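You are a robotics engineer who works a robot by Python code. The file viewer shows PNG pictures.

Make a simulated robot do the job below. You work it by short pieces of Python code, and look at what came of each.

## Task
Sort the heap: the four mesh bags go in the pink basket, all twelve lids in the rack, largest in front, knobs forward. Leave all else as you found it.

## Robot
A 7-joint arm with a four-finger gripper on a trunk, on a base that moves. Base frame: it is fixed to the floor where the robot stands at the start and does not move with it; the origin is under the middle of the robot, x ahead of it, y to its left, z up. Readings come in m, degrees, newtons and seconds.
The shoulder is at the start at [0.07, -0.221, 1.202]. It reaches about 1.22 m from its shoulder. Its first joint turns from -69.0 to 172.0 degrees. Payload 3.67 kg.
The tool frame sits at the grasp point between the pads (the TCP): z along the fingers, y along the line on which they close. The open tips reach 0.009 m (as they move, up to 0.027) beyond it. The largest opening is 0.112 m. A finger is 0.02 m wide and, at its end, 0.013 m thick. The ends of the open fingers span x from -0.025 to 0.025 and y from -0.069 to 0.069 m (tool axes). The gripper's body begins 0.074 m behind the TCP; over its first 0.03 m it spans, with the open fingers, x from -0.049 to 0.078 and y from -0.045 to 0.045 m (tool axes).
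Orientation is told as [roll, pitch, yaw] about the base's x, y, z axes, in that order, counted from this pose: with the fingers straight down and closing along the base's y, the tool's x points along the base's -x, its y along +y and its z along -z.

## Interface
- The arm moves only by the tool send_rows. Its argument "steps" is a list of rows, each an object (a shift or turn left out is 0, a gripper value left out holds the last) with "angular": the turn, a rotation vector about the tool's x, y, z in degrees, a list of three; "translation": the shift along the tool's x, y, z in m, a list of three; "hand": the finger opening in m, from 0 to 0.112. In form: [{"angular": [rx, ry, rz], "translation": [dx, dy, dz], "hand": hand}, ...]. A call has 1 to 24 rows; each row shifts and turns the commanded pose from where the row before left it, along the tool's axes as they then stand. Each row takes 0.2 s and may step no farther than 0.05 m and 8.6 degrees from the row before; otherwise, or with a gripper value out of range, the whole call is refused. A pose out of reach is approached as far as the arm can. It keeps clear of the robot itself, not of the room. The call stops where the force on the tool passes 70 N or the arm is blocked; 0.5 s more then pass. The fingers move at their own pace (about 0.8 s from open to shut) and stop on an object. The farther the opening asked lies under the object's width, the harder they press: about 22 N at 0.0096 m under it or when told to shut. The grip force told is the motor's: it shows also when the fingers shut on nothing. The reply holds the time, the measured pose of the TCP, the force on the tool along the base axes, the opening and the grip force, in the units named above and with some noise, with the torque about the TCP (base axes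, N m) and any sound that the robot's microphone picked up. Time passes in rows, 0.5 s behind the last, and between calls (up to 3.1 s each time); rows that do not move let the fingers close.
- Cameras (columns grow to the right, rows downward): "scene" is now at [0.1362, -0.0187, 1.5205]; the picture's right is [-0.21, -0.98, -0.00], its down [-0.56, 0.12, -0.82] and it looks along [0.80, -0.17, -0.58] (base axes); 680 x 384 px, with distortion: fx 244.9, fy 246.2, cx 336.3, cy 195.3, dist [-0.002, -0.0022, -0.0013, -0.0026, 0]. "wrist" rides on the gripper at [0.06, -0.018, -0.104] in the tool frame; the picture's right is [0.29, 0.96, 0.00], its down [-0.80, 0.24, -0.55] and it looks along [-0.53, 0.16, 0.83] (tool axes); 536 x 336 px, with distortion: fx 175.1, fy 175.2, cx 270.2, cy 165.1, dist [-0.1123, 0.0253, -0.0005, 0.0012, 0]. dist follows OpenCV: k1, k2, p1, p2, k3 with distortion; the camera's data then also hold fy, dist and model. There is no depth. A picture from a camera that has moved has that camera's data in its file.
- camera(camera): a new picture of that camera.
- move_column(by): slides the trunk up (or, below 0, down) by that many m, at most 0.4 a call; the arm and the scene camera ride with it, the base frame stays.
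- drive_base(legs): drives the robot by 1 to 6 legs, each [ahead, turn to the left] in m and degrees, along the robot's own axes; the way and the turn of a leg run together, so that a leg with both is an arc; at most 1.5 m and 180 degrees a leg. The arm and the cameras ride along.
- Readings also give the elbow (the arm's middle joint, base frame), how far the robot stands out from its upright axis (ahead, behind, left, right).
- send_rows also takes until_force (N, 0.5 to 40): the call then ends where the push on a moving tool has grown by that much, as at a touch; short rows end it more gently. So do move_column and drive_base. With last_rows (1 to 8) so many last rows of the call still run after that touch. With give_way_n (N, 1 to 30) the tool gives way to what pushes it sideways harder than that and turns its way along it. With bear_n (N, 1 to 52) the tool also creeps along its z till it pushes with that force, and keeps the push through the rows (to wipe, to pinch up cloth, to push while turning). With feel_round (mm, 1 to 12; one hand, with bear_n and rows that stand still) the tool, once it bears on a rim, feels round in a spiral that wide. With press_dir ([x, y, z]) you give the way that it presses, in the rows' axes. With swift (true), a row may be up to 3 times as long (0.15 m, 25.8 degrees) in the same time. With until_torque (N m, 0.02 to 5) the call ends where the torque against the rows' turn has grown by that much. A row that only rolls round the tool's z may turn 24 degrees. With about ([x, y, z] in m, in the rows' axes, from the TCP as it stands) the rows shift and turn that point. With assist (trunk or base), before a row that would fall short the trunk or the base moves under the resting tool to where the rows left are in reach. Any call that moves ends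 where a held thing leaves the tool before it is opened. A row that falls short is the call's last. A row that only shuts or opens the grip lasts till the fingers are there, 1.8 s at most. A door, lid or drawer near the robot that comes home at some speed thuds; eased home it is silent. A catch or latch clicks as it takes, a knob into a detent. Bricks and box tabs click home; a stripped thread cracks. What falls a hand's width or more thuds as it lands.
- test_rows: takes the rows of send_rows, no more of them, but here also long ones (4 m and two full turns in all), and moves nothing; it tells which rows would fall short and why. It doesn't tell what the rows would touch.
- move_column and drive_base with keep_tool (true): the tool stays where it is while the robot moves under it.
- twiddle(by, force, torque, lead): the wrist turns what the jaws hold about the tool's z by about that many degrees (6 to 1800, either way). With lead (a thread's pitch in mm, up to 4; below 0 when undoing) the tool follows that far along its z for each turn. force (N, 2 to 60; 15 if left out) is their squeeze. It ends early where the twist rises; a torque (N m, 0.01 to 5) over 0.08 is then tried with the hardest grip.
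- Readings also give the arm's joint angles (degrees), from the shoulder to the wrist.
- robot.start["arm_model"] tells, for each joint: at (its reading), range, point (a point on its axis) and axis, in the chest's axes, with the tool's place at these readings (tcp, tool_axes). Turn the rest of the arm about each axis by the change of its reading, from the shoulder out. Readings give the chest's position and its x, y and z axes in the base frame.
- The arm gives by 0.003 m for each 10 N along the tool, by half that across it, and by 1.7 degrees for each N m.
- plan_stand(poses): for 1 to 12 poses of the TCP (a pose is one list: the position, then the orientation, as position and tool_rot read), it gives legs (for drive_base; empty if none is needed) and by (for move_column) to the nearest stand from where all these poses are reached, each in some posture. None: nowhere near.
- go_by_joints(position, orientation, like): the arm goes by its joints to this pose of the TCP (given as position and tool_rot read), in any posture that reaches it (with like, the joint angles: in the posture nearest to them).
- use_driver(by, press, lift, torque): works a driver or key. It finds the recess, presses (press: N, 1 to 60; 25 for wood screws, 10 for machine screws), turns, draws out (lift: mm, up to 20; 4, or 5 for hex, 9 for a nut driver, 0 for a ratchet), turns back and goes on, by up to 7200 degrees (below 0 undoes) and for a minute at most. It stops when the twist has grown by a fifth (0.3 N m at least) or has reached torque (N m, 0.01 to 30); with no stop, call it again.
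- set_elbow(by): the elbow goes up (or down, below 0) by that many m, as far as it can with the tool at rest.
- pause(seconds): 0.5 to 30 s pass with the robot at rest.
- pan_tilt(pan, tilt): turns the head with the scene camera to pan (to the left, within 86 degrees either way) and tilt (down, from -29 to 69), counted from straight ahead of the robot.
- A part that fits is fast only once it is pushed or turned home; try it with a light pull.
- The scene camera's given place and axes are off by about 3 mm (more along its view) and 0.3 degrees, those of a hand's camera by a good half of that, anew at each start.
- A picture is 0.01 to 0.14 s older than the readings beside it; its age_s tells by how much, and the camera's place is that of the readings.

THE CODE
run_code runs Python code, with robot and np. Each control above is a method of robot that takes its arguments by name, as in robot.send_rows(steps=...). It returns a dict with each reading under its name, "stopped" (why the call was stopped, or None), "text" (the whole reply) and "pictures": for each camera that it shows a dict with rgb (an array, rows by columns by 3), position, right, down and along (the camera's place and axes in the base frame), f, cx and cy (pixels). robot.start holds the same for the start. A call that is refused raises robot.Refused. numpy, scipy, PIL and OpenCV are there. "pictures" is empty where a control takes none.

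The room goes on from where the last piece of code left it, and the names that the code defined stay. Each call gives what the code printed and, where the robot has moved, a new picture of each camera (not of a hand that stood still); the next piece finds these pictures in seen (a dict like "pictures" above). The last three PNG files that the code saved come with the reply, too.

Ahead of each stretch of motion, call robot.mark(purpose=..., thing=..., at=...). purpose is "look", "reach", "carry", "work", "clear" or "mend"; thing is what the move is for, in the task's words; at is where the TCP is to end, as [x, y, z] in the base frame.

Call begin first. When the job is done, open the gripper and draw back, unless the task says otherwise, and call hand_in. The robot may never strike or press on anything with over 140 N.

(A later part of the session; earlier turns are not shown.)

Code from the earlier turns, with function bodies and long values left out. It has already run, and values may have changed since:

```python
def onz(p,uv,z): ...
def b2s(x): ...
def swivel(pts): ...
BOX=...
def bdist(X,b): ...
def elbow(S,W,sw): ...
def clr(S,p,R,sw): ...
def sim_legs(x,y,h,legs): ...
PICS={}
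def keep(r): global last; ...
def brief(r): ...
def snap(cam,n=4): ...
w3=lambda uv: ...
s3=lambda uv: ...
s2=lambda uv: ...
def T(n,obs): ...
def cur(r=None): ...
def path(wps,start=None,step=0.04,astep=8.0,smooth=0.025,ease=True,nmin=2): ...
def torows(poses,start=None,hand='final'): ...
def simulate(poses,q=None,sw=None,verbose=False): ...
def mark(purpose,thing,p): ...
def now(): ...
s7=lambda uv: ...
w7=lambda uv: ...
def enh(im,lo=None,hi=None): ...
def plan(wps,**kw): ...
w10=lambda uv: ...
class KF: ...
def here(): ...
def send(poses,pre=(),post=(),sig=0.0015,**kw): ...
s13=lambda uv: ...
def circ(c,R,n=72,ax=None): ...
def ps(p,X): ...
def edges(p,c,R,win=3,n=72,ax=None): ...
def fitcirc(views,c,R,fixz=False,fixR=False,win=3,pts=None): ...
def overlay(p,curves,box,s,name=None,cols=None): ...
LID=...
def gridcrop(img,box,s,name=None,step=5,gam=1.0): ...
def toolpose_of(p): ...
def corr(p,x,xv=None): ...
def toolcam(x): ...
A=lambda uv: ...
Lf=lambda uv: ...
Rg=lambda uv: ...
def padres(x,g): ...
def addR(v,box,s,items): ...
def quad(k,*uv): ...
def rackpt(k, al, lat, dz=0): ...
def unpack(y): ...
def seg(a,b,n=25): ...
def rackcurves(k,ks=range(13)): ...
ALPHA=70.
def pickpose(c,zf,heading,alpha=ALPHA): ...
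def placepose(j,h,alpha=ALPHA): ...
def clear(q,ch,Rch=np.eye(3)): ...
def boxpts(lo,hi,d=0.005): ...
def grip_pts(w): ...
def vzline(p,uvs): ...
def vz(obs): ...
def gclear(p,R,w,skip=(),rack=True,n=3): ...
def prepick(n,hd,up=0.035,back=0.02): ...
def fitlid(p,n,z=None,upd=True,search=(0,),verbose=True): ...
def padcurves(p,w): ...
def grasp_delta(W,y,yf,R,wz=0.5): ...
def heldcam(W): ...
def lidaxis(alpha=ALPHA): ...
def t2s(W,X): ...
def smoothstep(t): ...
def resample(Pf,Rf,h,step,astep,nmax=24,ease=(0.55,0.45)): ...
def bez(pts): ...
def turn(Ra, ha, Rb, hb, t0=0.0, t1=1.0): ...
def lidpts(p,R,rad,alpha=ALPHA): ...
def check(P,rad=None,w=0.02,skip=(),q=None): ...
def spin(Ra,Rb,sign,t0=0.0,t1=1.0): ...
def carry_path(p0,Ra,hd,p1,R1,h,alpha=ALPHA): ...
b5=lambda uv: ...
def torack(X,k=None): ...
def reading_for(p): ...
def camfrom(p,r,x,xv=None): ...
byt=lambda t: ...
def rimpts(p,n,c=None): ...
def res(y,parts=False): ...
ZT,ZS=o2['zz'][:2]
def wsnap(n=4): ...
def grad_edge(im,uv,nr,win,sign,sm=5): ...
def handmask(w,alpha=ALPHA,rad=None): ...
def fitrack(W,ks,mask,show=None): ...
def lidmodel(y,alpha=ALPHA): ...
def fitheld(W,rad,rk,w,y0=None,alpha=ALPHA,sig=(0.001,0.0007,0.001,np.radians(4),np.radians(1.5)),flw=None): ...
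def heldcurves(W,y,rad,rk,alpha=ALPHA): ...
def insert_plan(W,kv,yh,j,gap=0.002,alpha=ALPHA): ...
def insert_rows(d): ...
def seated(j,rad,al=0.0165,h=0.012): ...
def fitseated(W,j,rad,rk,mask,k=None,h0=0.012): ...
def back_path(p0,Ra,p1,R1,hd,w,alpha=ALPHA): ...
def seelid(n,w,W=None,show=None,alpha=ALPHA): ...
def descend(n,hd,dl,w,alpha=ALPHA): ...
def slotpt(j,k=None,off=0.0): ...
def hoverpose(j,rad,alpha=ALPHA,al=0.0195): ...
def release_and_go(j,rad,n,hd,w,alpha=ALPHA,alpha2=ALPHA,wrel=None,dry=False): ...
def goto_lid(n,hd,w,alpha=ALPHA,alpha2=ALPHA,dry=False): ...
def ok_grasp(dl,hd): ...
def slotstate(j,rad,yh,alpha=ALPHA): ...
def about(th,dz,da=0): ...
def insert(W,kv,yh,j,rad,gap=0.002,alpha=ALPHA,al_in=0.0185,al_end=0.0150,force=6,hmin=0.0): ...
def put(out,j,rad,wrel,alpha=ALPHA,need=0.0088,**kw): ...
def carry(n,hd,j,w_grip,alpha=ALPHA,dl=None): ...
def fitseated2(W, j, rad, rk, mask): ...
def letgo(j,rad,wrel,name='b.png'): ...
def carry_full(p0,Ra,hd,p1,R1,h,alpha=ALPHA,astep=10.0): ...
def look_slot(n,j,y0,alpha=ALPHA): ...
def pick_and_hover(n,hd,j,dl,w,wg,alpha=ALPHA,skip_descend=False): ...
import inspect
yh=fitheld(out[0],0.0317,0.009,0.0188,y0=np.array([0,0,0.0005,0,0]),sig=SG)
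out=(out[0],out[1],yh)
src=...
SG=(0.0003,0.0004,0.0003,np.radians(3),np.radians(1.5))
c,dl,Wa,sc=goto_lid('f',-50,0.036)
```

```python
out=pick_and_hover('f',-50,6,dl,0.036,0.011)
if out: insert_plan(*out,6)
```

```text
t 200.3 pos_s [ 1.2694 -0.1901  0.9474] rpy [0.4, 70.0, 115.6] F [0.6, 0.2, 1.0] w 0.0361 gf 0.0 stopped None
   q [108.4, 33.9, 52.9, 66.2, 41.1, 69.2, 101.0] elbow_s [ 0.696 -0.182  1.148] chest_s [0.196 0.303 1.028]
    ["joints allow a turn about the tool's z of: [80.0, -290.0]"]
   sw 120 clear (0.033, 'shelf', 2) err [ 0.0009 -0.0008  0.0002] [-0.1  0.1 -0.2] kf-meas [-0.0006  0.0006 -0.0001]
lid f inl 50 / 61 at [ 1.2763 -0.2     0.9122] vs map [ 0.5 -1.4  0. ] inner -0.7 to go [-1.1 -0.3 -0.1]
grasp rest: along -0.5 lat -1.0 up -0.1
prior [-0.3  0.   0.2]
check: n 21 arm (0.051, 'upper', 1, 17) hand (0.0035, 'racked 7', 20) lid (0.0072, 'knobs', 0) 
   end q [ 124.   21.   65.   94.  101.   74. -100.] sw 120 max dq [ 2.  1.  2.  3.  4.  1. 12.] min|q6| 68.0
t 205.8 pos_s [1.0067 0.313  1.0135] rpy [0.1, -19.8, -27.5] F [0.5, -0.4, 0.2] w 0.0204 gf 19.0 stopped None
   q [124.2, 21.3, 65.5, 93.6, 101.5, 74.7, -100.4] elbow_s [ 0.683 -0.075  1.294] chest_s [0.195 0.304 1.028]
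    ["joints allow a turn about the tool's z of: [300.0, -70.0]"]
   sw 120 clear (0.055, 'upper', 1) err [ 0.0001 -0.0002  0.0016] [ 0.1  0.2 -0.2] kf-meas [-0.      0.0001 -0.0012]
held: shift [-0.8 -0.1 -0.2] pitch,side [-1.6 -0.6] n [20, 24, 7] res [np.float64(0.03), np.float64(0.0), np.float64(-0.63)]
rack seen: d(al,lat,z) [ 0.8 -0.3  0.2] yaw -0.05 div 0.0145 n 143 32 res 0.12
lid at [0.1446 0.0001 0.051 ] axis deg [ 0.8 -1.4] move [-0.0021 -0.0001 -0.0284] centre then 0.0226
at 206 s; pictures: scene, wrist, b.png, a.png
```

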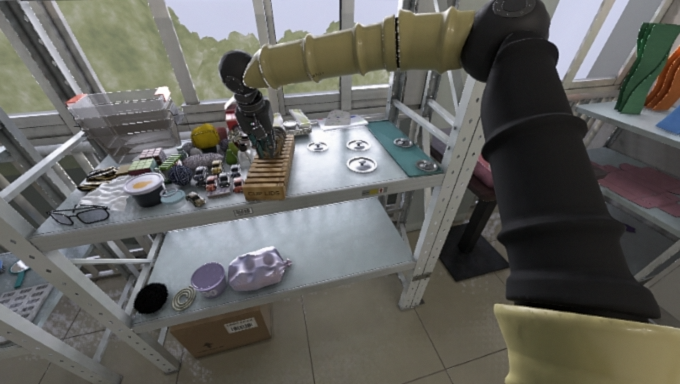

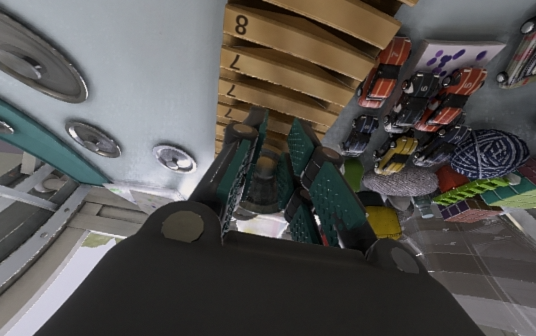

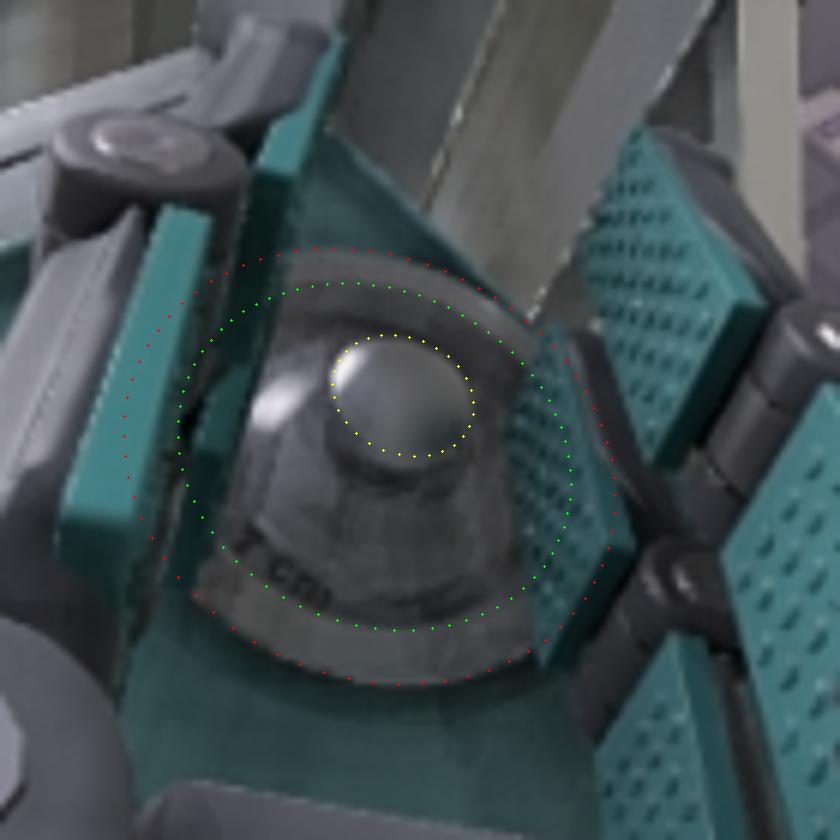

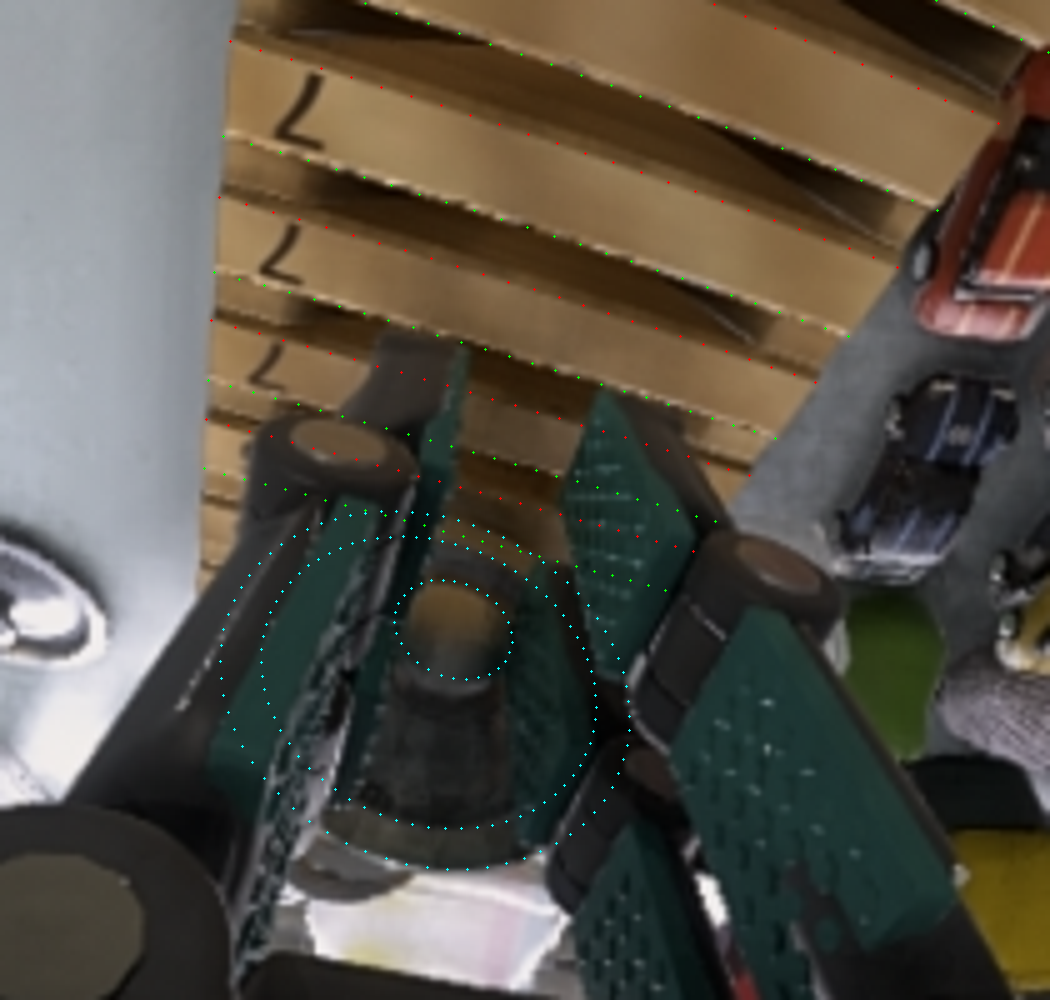

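```python
print(put(out,6,0.037,0.036,gap=0.002,need=0.011))
```

```text
insert: lid at [0.1446 0.0001 0.051 ] axis [ 0.8 -1.4] turn [0.  1.4 0.8] end h 0.0226 rows 8
t 207.8 pos_s [1.0025 0.3157 0.9859] rpy [0.1, -18.5, -26.6] F [0.6, 0.3, -0.4] w 0.0204 gf 18.8 stopped None
   q [122.7, 21.6, 65.0, 94.6, 101.2, 73.4, -100.3] elbow_s [ 0.69  -0.078  1.282] chest_s [0.195 0.304 1.028]
    ["joints allow a turn about the tool's z of: [300.0, -70.0]"]
   sw 120 clear (0.073, 'upper', 1) err [-0.0003  0.0023  0.0012] [ 0.1  0.1 -0. ] kf-meas [ 0.0003 -0.0016 -0.0007]
held: shift [-1.2 -0.4 -0.2] pitch,side [-5.9 -0.8] n [12, 19, 7] res [np.float64(0.02), np.float64(-0.06), np.float64(0.05)]
rack seen: d(al,lat,z) [ 0.2  1.7 -0.6] yaw -0.04 div 0.0142 n 108 26 res 0.17
now in slot 6 al,lat,h [15.4  0.3 24.4] depth 12.6 al at mouth 17.3
t 208.3 pos_s [1.0026 0.3154 0.9857] rpy [0.1, -18.4, -26.6] F [-0.2, 0.1, -0.3] w 0.0356 gf 0.2 stopped None
   q [122.6, 21.6, 65.0, 94.6, 101.2, 73.4, -100.4] elbow_s [ 0.69  -0.078  1.28 ] chest_s [0.194 0.304 1.028]
    ['mean force: [0.11, 0.3, -0.13]', "joints allow a turn about the tool's z of: [300.0, -70.0]"]
   sw 119 clear (0.074, 'upper', 1) err [-0.0002  0.0013  0.0005] [0.1 0.2 0. ] kf-meas [ 0.0002 -0.001  -0.0004]
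True
at 208 s; pictures: scene, wrist, a.png, b.png
```

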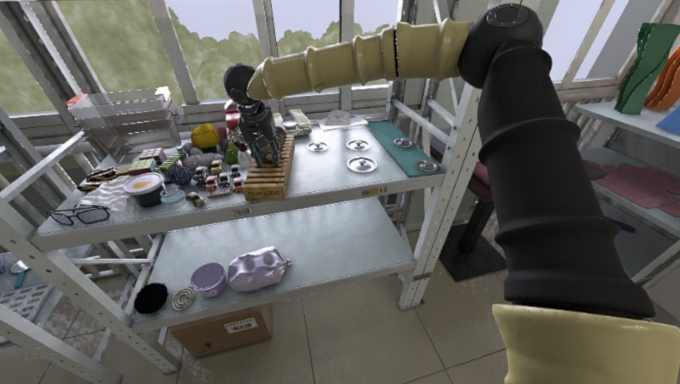

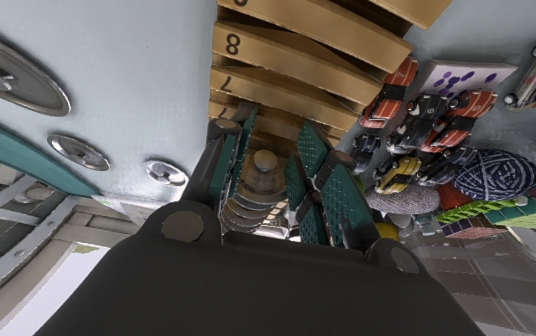

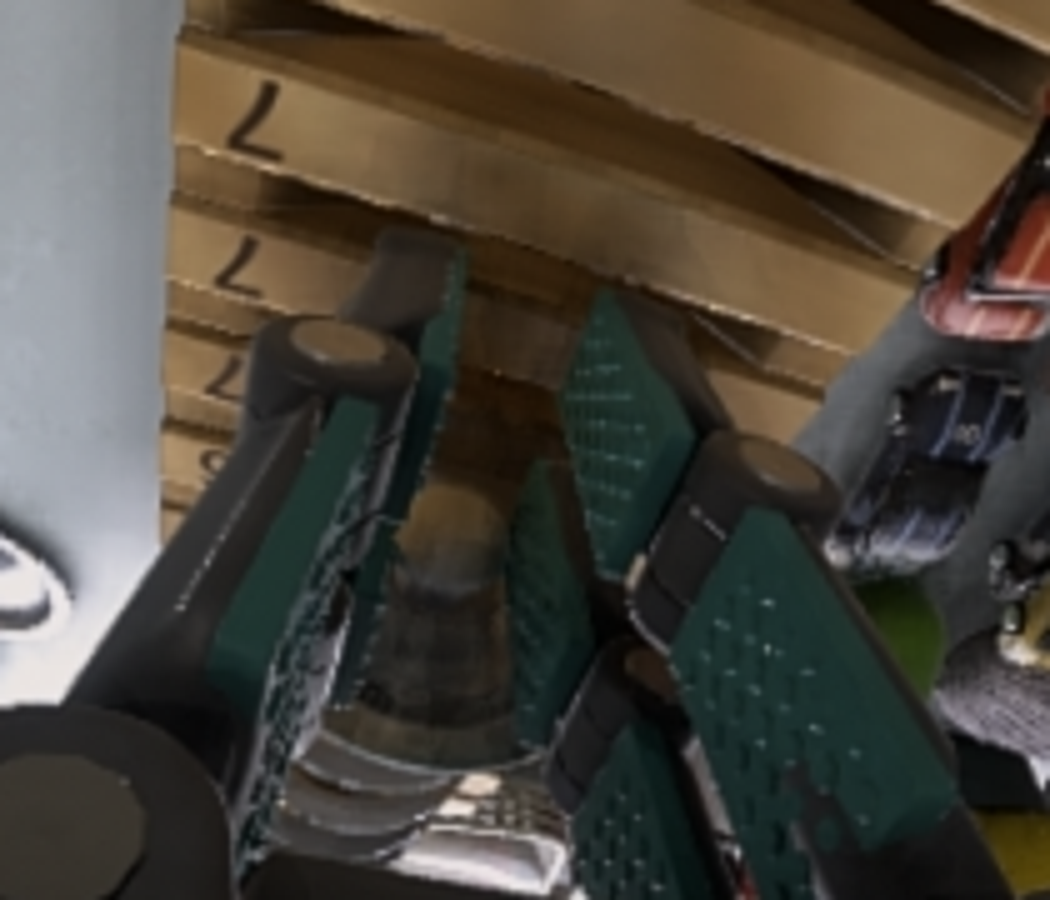

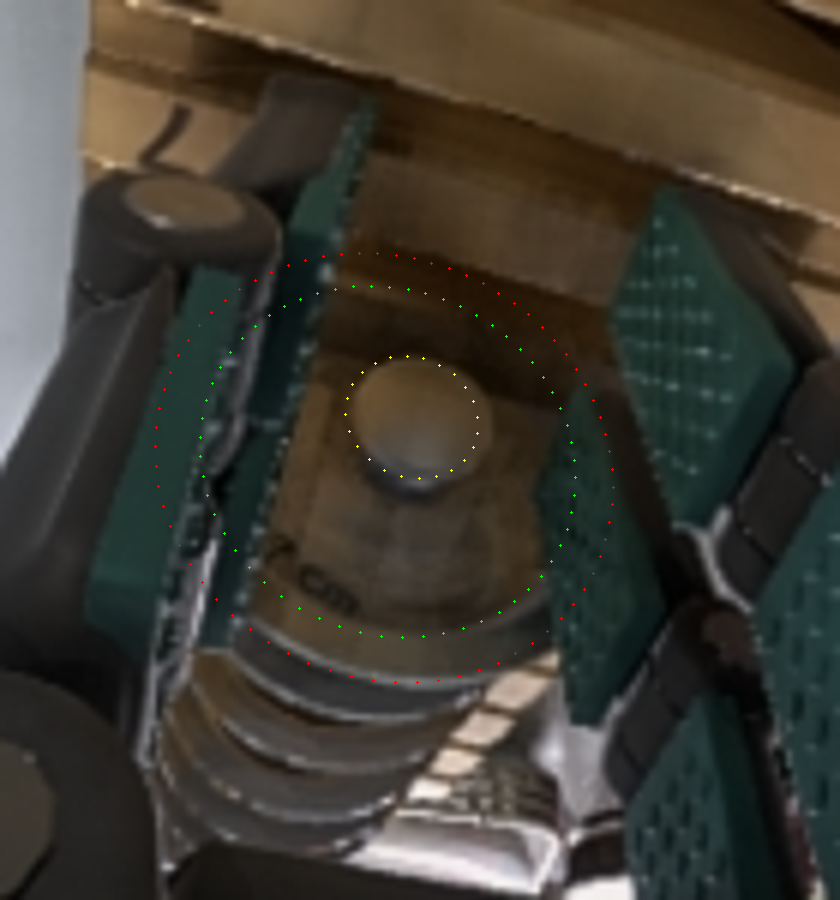

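```python
for hd in(-45,-40,-35,-30):
    print(hd);P=goto_lid('b',hd,0.036,dry=True)
    p1,R1=pickpose(LID['b'],ZT,hd,ALPHA);print(gclear(p1,R1,0.036,n=3))
```

```text
-45
first rows [0.01, 0.017, 0.009, 0.01, 0.013] astep 10.299999999999997
check: n 3 arm (0.062, 'upper', 1, 1) hand (0.0079, 'racked 6', 0) lid (9,) 
   end q [127.  22.  64.  98. 100.  73. -81.] sw 122 max dq [ 2.  0.  1.  2.  1.  1. 12.] min|q6| 73.0
check: n 22 arm (0.055, 'shelf', 2, 21) hand (0.0122, 'racked 6', 0) lid (9,) 
   end q [122.  51.  48. 102.  34.  80. 106.] sw 115 max dq [ 3.  2.  2.  2.  4.  2. 11.] min|q6| 72.0
[(0.0025, 'rim b'), (0.007, 'knob b'), (0.0115, 'trayL')]
-40
first rows [0.01, 0.017, 0.009, 0.011, 0.013] astep 10.099999999999998
check: n 3 arm (0.062, 'upper', 1, 1) hand (0.0079, 'racked 6', 0) lid (9,) 
   end q [127.  22.  64.  99. 100.  73. -81.] sw 122 max dq [ 2.  0.  1.  2.  2.  1. 11.] min|q6| 73.0
check: n 22 arm (0.055, 'shelf', 2, 21) hand (0.0124, 'racked 6', 0) lid (9,) 
   end q [121.  54.  50. 103.  32.  76. 103.] sw 112 max dq [ 3.  2.  2.  2.  4.  1. 11.] min|q6| 72.0
[(0.0025, 'rim b'), (0.007, 'knob b'), (0.0107, 'trayR')]
-35
first rows [0.01, 0.017, 0.009, 0.011, 0.013] astep 9.899999999999999
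check: n 3 arm (0.062, 'upper', 1, 2) hand (0.0079, 'racked 6', 0) lid (9,) 
   end q [127.  22.  64.  99.  99.  73. -82.] sw 122 max dq [ 2.  0.  1.  2.  2.  1. 11.] min|q6| 73.0
check: n 22 arm (0.052, 'post', 1, 21) hand (0.0126, 'racked 6', 0) lid (9,) 
   end q [120.  57.  53. 105.  29.  72.  99.] sw 109 max dq [ 3.  2.  2.  2.  5.  1. 11.] min|q6| 71.0
[(0.0025, 'rim b'), (0.007, 'knob b'), (0.0095, 'trayR')]
-30
first rows [0.009, 0.017, 0.009, 0.011, 0.013] astep 9.899999999999999
check: n 3 arm (0.062, 'upper', 1, 2) hand (0.0078, 'racked 6', 0) lid (9,) 
   end q [127.  22.  64.  99.  99.  73. -82.] sw 122 max dq [ 2.  0.  1.  2.  2.  1. 11.] min|q6| 73.0
check: n 22 arm (0.048, 'post', 1, 21) hand (0.0128, 'racked 6', 0) lid (9,) 
   end q [119.  60.  55. 106.  27.  67.  96.] sw 107 max dq [ 3.  3.  1.  2.  5.  1. 11.] min|q6| 67.0
[(0.0025, 'rim b'), (0.007, 'knob b'), (0.0083, 'trayR')]
at 208 s; pictures: none, as the robot has not moved
```

```python
c,dl,Wa,sc=goto_lid('b',-38,0.036)
out=None
if sc>40 and abs(dl[2]+0.023)<0.003 and np.linalg.norm(dl[:2])<0.012:
    out=pick_and_hover('b',-38,5,dl,0.036,0.011)
    if out: insert_plan(*out,5)
```

```text
first rows [0.01, 0.017, 0.009, 0.011, 0.013] astep 10.099999999999998
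check: n 3 arm (0.062, 'upper', 1, 1) hand (0.0078, 'racked 6', 0) lid (9,) 
   end q [127.  22.  64.  99.  99.  73. -81.] sw 122 max dq [ 2.  0.  1.  2.  2.  1. 11.] min|q6| 73.0
check: n 22 arm (0.055, 'shelf', 2, 21) hand (0.0125, 'racked 6', 0) lid (9,) 
   end q [120.  56.  51. 104.  31.  74. 102.] sw 111 max dq [ 3.  2.  2.  2.  5.  1. 11.] min|q6| 72.0
t 213.6 pos_s [ 1.0916 -0.1847  0.9719] rpy [-0.2, 70.2, 127.4] F [0.0, -0.3, -0.3] w 0.0356 gf 0.0 stopped None
   q [119.1, 56.2, 53.4, 103.7, 29.9, 74.6, 100.5] elbow_s [ 0.55  -0.336  1.157] chest_s [0.195 0.302 1.028]
    ["joints allow a turn about the tool's z of: [80.0, -330.0]"]
   sw 109 clear (0.053, 'post', 1) err [ 0.0019 -0.0022  0.0016] [-0.1 -0.2  0.2] kf-meas [-0.0014  0.0019 -0.0012]
lid b inl 68 / 76 at [ 1.1027 -0.195   0.9148] vs map [-1.6 -1.   2.6] inner -0.7 to go [  1.1  -2.5 -22.1]
t 214.6 pos_s [ 1.0913 -0.1858  0.9499] rpy [0.0, 70.3, 127.6] F [0.0, 0.1, 0.8] w 0.0356 gf 0.1 stopped None
   q [117.5, 56.1, 52.8, 103.6, 28.3, 74.2, 102.3] elbow_s [ 0.552 -0.332  1.152] chest_s [0.195 0.302 1.028]
    ["joints allow a turn about the tool's z of: [80.0, -330.0]"]
   sw 110 clear (0.033, 'shelf', 2) err [-0.0001 -0.0005  0.0013] [-0.2 -0.2  0.2] kf-meas [ 0.0001  0.0003 -0.0008]
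lid b inl 56 / 64 at [ 1.1019 -0.1954  0.9152] vs map [-2.5 -1.5  3.1] inner -0.2 to go [ 0.6 -1.8  0.3]
grasp rest: along 1.6 lat -1.1 up 0.3
prior [0.9 0.  2. ]
check: n 21 arm (0.055, 'upper', 1, 18) hand (0.0035, 'racked 6', 20) lid (0.0089, 'knobs', 0) 
   end q [126.  21.  64.  97. 103.  73. -98.] sw 122 max dq [ 3.  2.  2.  2.  5.  1. 11.] min|q6| 71.0
t 220.7 pos_s [0.9823 0.3192 1.0102] rpy [0.1, -19.9, -27.4] F [-0.5, -0.1, -0.7] w 0.0211 gf 20.6 stopped None
   q [126.1, 21.4, 64.2, 97.1, 102.3, 73.1, -97.9] elbow_s [ 0.674 -0.076  1.306] chest_s [0.195 0.303 1.028]
    ["joints allow a turn about the tool's z of: [300.0, -70.0]"]
   sw 122 clear (0.06, 'upper', 1) err [ 0.0001  0.0006 -0.0017] [ 0.1  0.1 -0.1] kf-meas [-0.     -0.0005  0.0013]
held: shift [ 1.2 -0.4  2.4] pitch,side [-1.9 -0.1] n [20, 23, 5] res [np.float64(-0.04), np.float64(-0.12), np.float64(-0.83)]
rack seen: d(al,lat,z) [ 0.3 -0.2  0. ] yaw -0.01 div 0.0144 n 139 30 res 0.22
lid at [0.119  0.0007 0.0449] axis deg [ 0.2 -1.8] move [-0.0017 -0.0007 -0.0253] centre then 0.0196
at 221 s; pictures: scene, wrist, b.png, a.png
```

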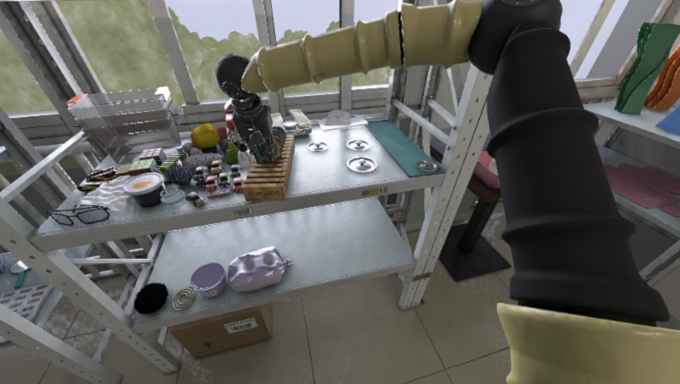

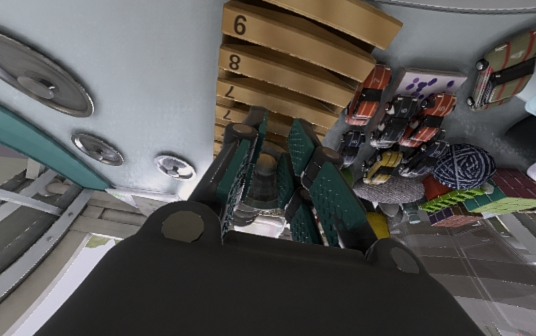

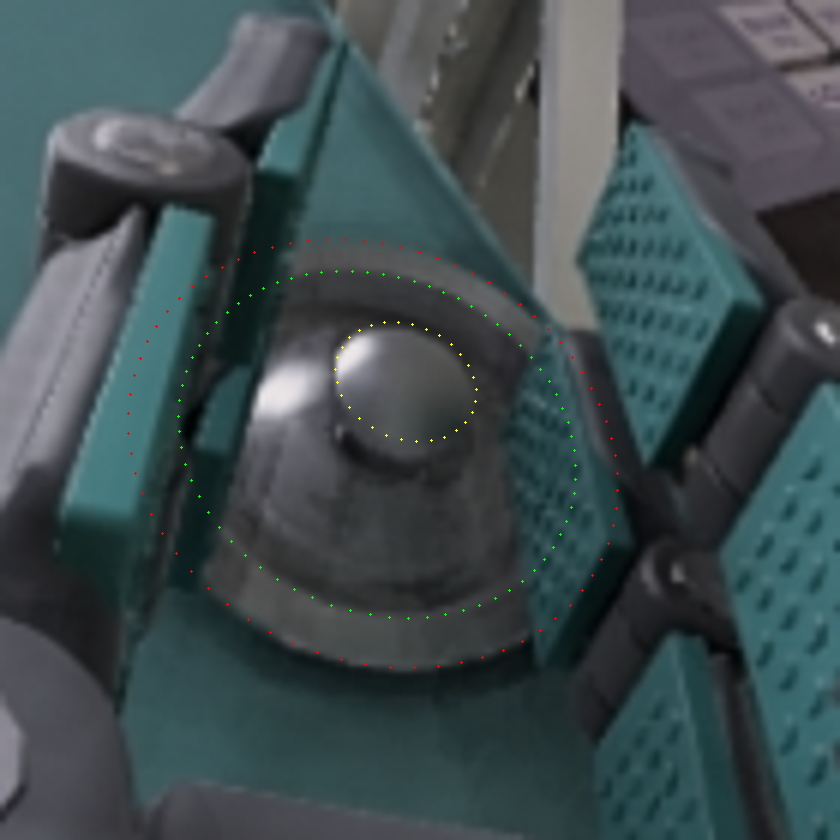

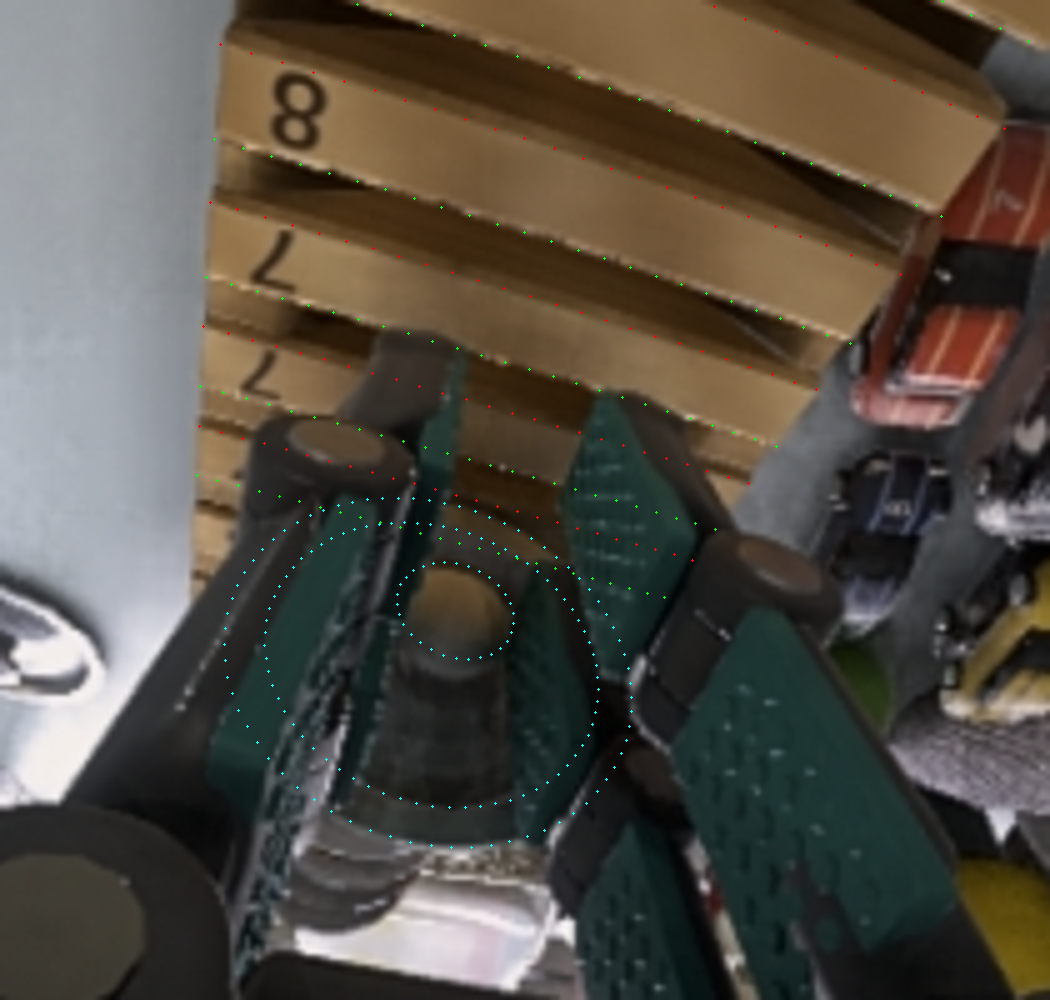

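```python
print(put(out,5,0.037,0.036,gap=0.002,need=0.012))
```

```text
insert: lid at [0.119  0.0007 0.0449] axis [ 0.2 -1.8] turn [0.  1.8 0.2] end h 0.0196 rows 7
t 222.6 pos_s [0.9806 0.3185 0.9875] rpy [0.1, -18.3, -27.2] F [-1.0, 1.5, 1.4] w 0.0211 gf 20.3 stopped None
   q [124.7, 21.5, 63.7, 97.5, 102.4, 72.5, -97.7] elbow_s [ 0.681 -0.075  1.297] chest_s [0.195 0.305 1.028]
    ["joints allow a turn about the tool's z of: [300.0, -70.0]"]
   sw 121 clear (0.074, 'upper', 1) err [ 0.0012 -0.0001  0.0002] [ 0.1 -0.1 -0. ] kf-meas [-0.0008  0.0001 -0.0001]
held: shift [ 0.3 -0.9  2.6] pitch,side [-4.5  0.1] n [8, 16, 7] res [np.float64(-0.01), np.float64(-0.01), np.float64(-0.11)]
rack seen: d(al,lat,z) [-1.4  0.4 -1.6] yaw 0.01 div 0.0168 n 100 25 res 0.16
now in slot 5 al,lat,h [19.5 -1.1 23.4] depth 13.6 al at mouth 20.7
t 223.2 pos_s [0.9791 0.3186 0.9866] rpy [0.1, -18.4, -27.2] F [-0.9, -0.4, 0.3] w 0.0359 gf 0.0 stopped None
   q [124.7, 21.5, 63.6, 97.6, 102.3, 72.4, -97.6] elbow_s [ 0.681 -0.075  1.297] chest_s [0.195 0.305 1.028]
    ['mean force: [-0.6, 0.31, 0.63]', "joints allow a turn about the tool's z of: [300.0, -70.0]"]
   sw 121 clear (0.075, 'upper', 1) err [-0.0007  0.     -0.0008] [ 0.1 -0.2  0. ] kf-meas [ 0.0005 -0.      0.0006]
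True
at 223 s; pictures: scene, wrist, a.png, b.png
```

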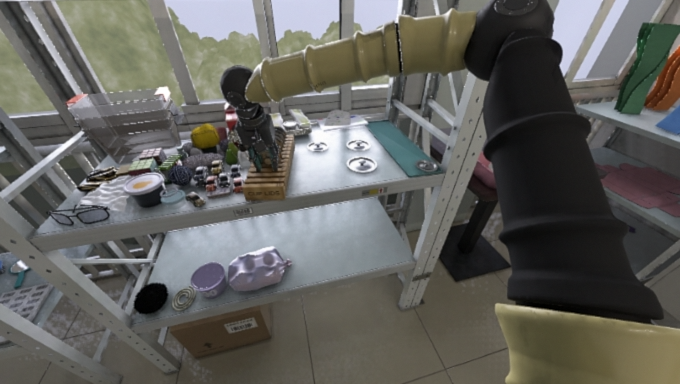

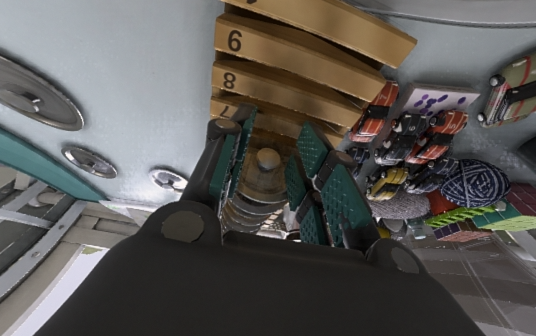

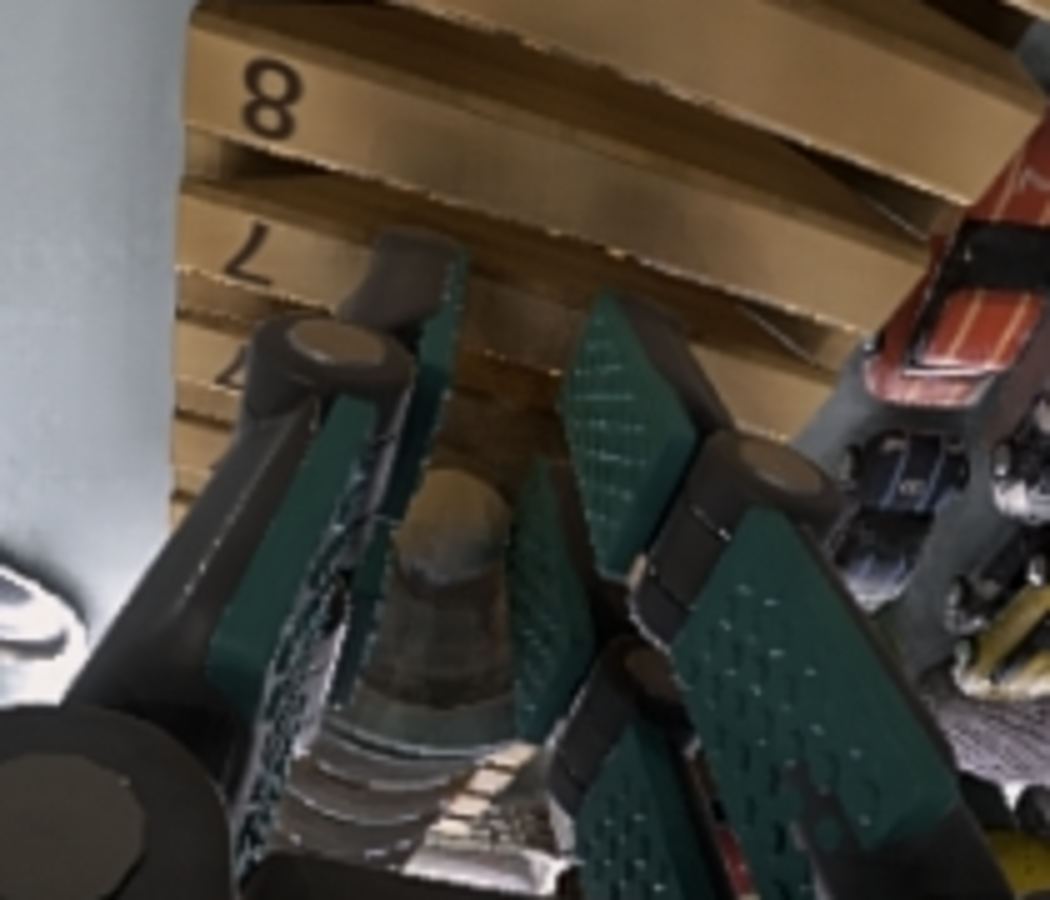

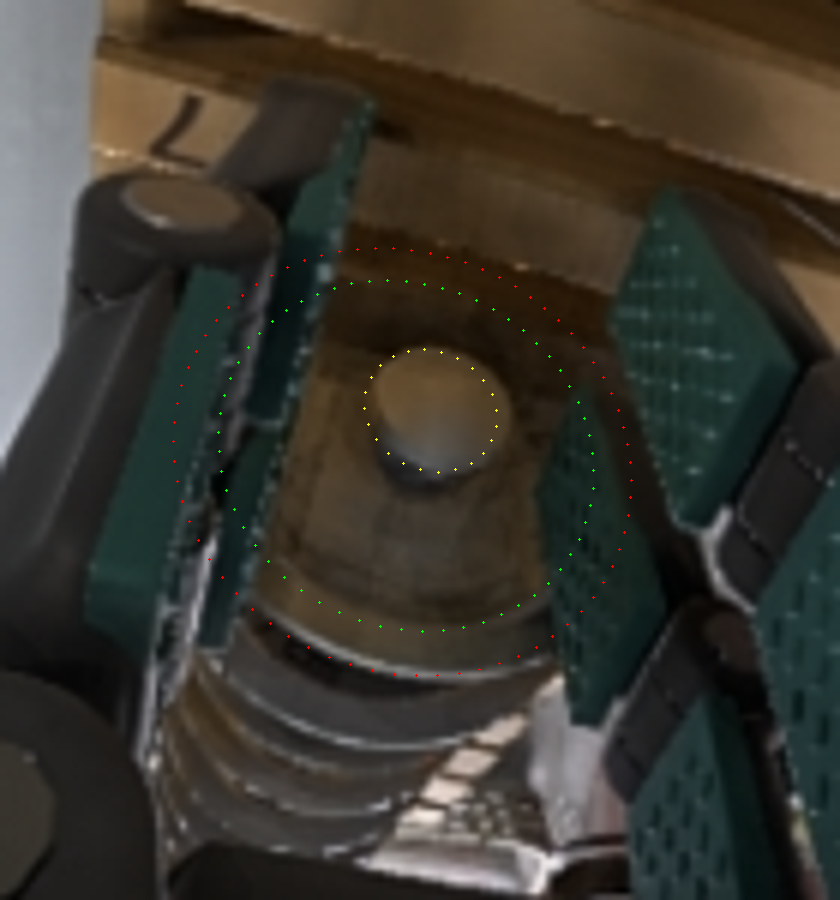

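```python
S=snap('scene')
overlay(S,[circ(np.r_[LID['i'][:2],ZT],0.037)],(400,130,470,190),14,'a.png')
for hd in(-45,-40,-35,-30,-20):
    print(hd);P=goto_lid('i',hd,0.036,dry=True)
    p1,R1=pickpose(LID['i'],ZT,hd,ALPHA);print(gclear(p1,R1,0.036,n=4))
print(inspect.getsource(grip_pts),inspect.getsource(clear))
```

```text
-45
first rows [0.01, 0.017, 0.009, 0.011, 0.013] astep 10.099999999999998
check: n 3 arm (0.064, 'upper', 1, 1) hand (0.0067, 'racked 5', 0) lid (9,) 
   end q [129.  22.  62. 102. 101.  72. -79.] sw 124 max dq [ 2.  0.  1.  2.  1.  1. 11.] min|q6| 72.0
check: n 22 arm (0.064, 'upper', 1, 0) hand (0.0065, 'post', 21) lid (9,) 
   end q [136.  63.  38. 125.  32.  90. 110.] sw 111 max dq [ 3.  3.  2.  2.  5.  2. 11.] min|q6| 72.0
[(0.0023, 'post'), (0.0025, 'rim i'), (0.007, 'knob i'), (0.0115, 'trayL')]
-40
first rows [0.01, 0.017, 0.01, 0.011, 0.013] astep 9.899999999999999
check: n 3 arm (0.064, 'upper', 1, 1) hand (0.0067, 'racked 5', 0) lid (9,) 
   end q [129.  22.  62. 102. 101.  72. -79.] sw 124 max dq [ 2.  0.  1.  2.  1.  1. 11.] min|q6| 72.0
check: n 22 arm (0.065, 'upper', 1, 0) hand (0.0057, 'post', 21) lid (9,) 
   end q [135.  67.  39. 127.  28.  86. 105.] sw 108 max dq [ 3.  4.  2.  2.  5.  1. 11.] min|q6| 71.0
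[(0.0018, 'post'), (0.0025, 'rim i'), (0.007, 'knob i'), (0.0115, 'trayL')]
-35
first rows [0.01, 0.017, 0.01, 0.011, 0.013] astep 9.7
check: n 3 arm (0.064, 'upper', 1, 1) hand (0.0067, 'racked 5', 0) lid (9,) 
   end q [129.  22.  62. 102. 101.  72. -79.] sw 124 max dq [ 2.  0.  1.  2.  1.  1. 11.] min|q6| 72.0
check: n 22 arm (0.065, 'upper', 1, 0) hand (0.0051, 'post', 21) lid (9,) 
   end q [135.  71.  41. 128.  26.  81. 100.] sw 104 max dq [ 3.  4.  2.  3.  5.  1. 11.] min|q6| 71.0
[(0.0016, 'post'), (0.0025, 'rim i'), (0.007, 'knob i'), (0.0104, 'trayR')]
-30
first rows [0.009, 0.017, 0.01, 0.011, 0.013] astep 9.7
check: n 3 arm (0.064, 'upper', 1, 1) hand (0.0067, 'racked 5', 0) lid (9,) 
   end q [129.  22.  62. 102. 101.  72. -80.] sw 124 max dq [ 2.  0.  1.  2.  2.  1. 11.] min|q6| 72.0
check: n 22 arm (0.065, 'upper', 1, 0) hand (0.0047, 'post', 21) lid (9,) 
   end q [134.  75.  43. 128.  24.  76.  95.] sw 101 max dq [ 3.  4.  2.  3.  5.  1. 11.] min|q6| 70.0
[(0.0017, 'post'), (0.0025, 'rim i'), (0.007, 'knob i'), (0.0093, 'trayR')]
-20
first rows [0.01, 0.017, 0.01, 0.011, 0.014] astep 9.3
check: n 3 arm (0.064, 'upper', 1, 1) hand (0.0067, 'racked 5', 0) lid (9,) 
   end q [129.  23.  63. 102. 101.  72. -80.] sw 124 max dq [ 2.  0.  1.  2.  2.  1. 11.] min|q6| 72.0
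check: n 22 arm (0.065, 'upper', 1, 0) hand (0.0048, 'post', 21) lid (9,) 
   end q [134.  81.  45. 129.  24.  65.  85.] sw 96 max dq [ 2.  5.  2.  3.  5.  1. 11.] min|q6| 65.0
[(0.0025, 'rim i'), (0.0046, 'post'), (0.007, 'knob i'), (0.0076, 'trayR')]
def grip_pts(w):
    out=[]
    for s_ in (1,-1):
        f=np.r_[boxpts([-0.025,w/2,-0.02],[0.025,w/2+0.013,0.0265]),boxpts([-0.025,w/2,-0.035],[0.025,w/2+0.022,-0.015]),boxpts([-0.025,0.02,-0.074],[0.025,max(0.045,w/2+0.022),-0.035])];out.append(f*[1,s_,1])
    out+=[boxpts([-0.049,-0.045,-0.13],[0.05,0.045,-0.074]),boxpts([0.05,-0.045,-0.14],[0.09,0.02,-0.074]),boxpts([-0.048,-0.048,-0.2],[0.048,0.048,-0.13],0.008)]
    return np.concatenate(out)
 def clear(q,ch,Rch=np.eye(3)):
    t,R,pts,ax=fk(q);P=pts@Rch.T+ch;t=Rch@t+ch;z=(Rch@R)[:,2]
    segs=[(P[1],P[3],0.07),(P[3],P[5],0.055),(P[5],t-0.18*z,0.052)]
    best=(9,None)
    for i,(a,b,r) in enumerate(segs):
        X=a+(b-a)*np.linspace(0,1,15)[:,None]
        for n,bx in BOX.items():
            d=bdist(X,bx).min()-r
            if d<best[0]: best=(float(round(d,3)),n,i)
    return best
at 223 s; pictures: a.png
```

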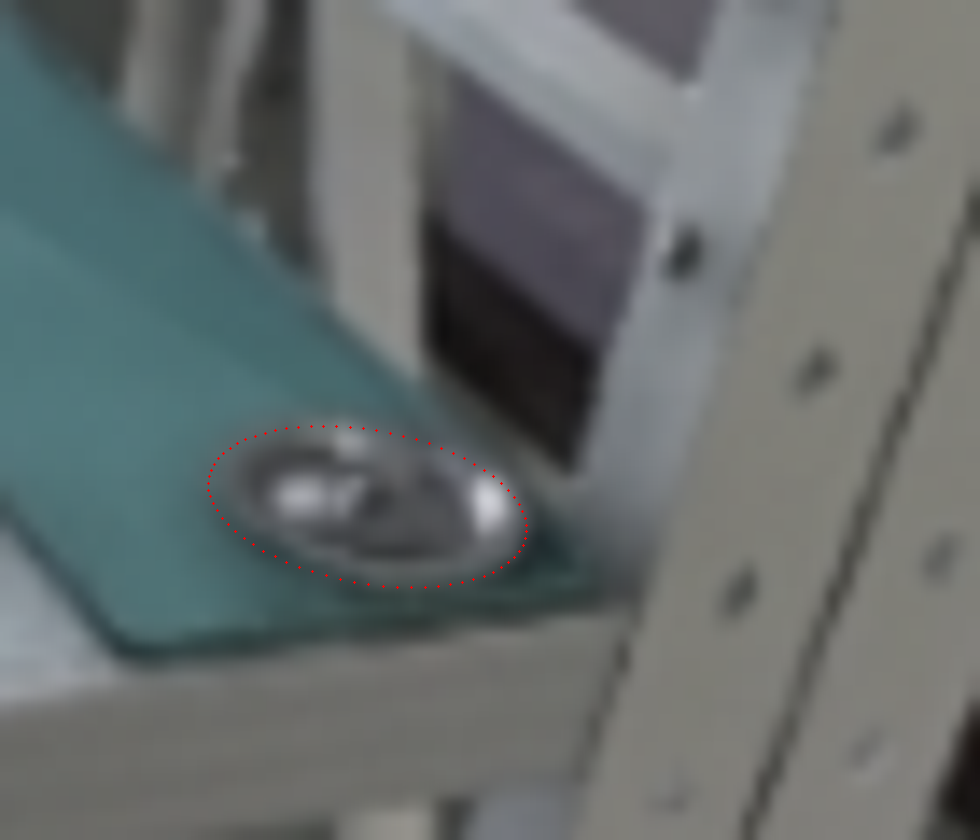

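```python
for px in((572,472),(645,600),(600,578),(130,655)):
    uv=np.array([[400+px[0]/14-0.5,130+px[1]/14-0.5]])
    print(px,b2s(onz(S,uv,0.901)),b2s(onz(S,uv,0.912)))
for hd in(-70,-60,-55,-50,-15,-10,0):
    for w in(0.032,):
        print(hd);P=goto_lid('i',hd,w,dry=True)
        p1,R1=pickpose(LID['i'],ZT,hd,ALPHA);print(gclear(p1,R1,w,n=4))
print(PICS.keys())
```

```text
(572, 472) [[ 0.9531 -0.2636  0.901 ]] [[ 0.9375 -0.2501  0.912 ]]
(645, 600) [[ 0.8969 -0.2463  0.901 ]] [[ 0.8828 -0.2332  0.912 ]]
(600, 578) [[ 0.9082 -0.2416  0.901 ]] [[ 0.8937 -0.2286  0.912 ]]
(130, 655) [[ 0.9075 -0.1165  0.901 ]] [[ 0.8931 -0.1066  0.912 ]]
-70
first rows [0.009, 0.017, 0.009, 0.011, 0.013] astep 11.099999999999994
check: n 3 arm (0.064, 'upper', 1, 1) hand (0.0067, 'racked 5', 0) lid (9,) 
   end q [129.  22.  62. 101. 102.  73. -78.] sw 124 max dq [ 2.  0.  1.  2.  1.  0. 12.] min|q6| 73.0
check: n 22 arm (0.055, 'shelf', 2, 21) hand (0.0111, 'racked 5', 0) lid (9,) 
   end q [137.  43.  29. 115.  56. 100. 131.] sw 130 max dq [ 3.  2.  2.  2.  3.  3. 12.] min|q6| 73.0
[(0.0025, 'rim i'), (0.005, 'knob i'), (0.0094, 'post'), (0.0115, 'trayL')]
-60
first rows [0.01, 0.017, 0.009, 0.011, 0.013] astep 10.699999999999996
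check: n 3 arm (0.064, 'upper', 1, 1) hand (0.0067, 'racked 5', 0) lid (9,) 
   end q [129.  22.  62. 101. 101.  73. -78.] sw 124 max dq [ 2.  0.  1.  2.  1.  0. 12.] min|q6| 73.0
check: n 22 arm (0.058, 'shelf', 2, 21) hand (0.0115, 'racked 5', 0) lid (9,) 
   end q [137.  51.  33. 120.  45.  98. 123.] sw 122 max dq [ 3.  2.  2.  2.  4.  3. 12.] min|q6| 73.0
[(0.0025, 'rim i'), (0.005, 'knob i'), (0.0064, 'post'), (0.0115, 'trayL')]
-55
first rows [0.01, 0.017, 0.009, 0.011, 0.013] astep 10.499999999999996
check: n 3 arm (0.064, 'upper', 1, 1) hand (0.0067, 'racked 5', 0) lid (9,) 
   end q [129.  22.  62. 101. 101.  73. -78.] sw 124 max dq [ 2.  0.  1.  2.  1.  0. 12.] min|q6| 73.0
check: n 22 arm (0.062, 'shelf', 2, 21) hand (0.0102, 'post', 21) lid (9,) 
   end q [137.  55.  34. 122.  40.  96. 119.] sw 119 max dq [ 3.  3.  2.  2.  4.  3. 12.] min|q6| 72.0
[(0.0025, 'rim i'), (0.005, 'knob i'), (0.0052, 'post'), (0.0115, 'trayL')]
-50
first rows [0.01, 0.017, 0.009, 0.011, 0.013] astep 10.299999999999997
check: n 3 arm (0.064, 'upper', 1, 1) hand (0.0067, 'racked 5', 0) lid (9,) 
   end q [129.  22.  62. 101. 101.  73. -79.] sw 124 max dq [ 2.  0.  1.  2.  1.  1. 11.] min|q6| 73.0
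check: n 22 arm (0.064, 'upper', 1, 0) hand (0.0089, 'post', 21) lid (9,) 
   end q [136.  59.  36. 124.  35.  93. 114.] sw 115 max dq [ 3.  3.  2.  2.  5.  2. 11.] min|q6| 72.0
[(0.0025, 'rim i'), (0.0043, 'post'), (0.005, 'knob i'), (0.0115, 'trayL')]
-15
first rows [0.009, 0.017, 0.01, 0.012, 0.014] astep 9.3
check: n 3 arm (0.064, 'upper', 1, 1) hand (0.0067, 'racked 5', 0) lid (9,) 
   end q [129.  23.  63. 102. 101.  72. -80.] sw 123 max dq [ 2.  1.  1.  2.  2.  1. 10.] min|q6| 72.0
check: n 22 arm (0.065, 'upper', 1, 0) hand (0.0066, 'post', 21) lid (9,) 
   end q [134.  84.  46. 128.  25.  59.  80.] sw 93 max dq [ 2.  5.  2.  3.  5.  2. 10.] min|q6| 59.0
[(0.0025, 'rim i'), (0.005, 'knob i'), (0.0051, 'post'), (0.009, 'trayR')]
-10
first rows [0.009, 0.018, 0.01, 0.012, 0.014] astep 9.3
check: n 3 arm (0.064, 'upper', 1, 1) hand (0.0066, 'racked 5', 0) lid (9,) 
   end q [129.  23.  63. 102. 101.  72. -81.] sw 123 max dq [ 2.  1.  1.  2.  2.  1. 10.] min|q6| 72.0
check: n 22 arm (0.065, 'upper', 1, 0) hand (0.0021, 'post', 21) lid (9,) 
   end q [134.  87.  47. 128.  27.  53.  74.] sw 91 max dq [ 2.  5.  1.  3.  5.  3. 10.] min|q6| 53.0
[(0.0011, 'post'), (0.0025, 'rim i'), (0.005, 'knob i'), (0.0088, 'trayR')]
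0
first rows [0.009, 0.018, 0.011, 0.012, 0.015] astep 9.3
check: n 3 arm (0.064, 'upper', 1, 1) hand (0.0065, 'racked 5', 0) lid (9,) 
   end q [129.  23.  63. 102. 101.  71. -81.] sw 123 max dq [ 2.  1.  1.  2.  2.  1. 10.] min|q6| 71.0
check: n 22 arm (0.066, 'upper', 1, 0) hand (0.0, 'post', 20) lid (9,) 
   end q [134.  91.  48. 125.  36.  41.  60.] sw 88 max dq [ 2.  5.  1.  3.  4.  4. 10.] min|q6| 41.0
[(0.0, 'post'), (0.0025, 'rim i'), (0.005, 'knob i'), (0.009, 'trayR')]
dict_keys(['seat8', 'seat7', 'seat6', 'seat5'])
at 223 s; pictures: none, as the robot has not moved
```

```python
c,dl,Wa,sc=goto_lid('i',-55,0.034)
```

```text
first rows [0.01, 0.017, 0.009, 0.011, 0.013] astep 10.499999999999996
check: n 3 arm (0.064, 'upper', 1, 1) hand (0.0067, 'racked 5', 0) lid (9,) 
   end q [129.  22.  62. 101. 101.  73. -78.] sw 124 max dq [ 2.  0.  1.  2.  1.  0. 12.] min|q6| 73.0
check: n 22 arm (0.062, 'shelf', 2, 21) hand (0.0096, 'post', 21) lid (9,) 
   end q [137.  55.  34. 122.  40.  96. 119.] sw 119 max dq [ 3.  3.  2.  2.  4.  3. 12.] min|q6| 72.0
t 228.4 pos_s [ 0.9267 -0.1794  0.9702] rpy [-0.3, 70.2, 110.1] F [-0.3, -0.9, -0.1] w 0.0342 gf 0.1 stopped None
   q [135.0, 55.8, 36.7, 121.9, 39.0, 96.8, 117.8] elbow_s [ 0.505 -0.337  1.225] chest_s [0.195 0.305 1.028]
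    ["joints allow a turn about the tool's z of: [70.0, -310.0]"]
   sw 117 clear (0.061, 'shelf', 2) err [ 0.0004 -0.0016 -0.0001] [-0.1 -0.2 -0. ] kf-meas [-0.0003  0.0013  0.0001]
lid i inl 67 / 72 at [ 0.9314 -0.1936  0.9124] vs map [-5.6 -0.6  0.2] inner -0.4 to go [ -2.7  -3.9 -22.8]
at 228 s; pictures: scene, wrist, a.png
```

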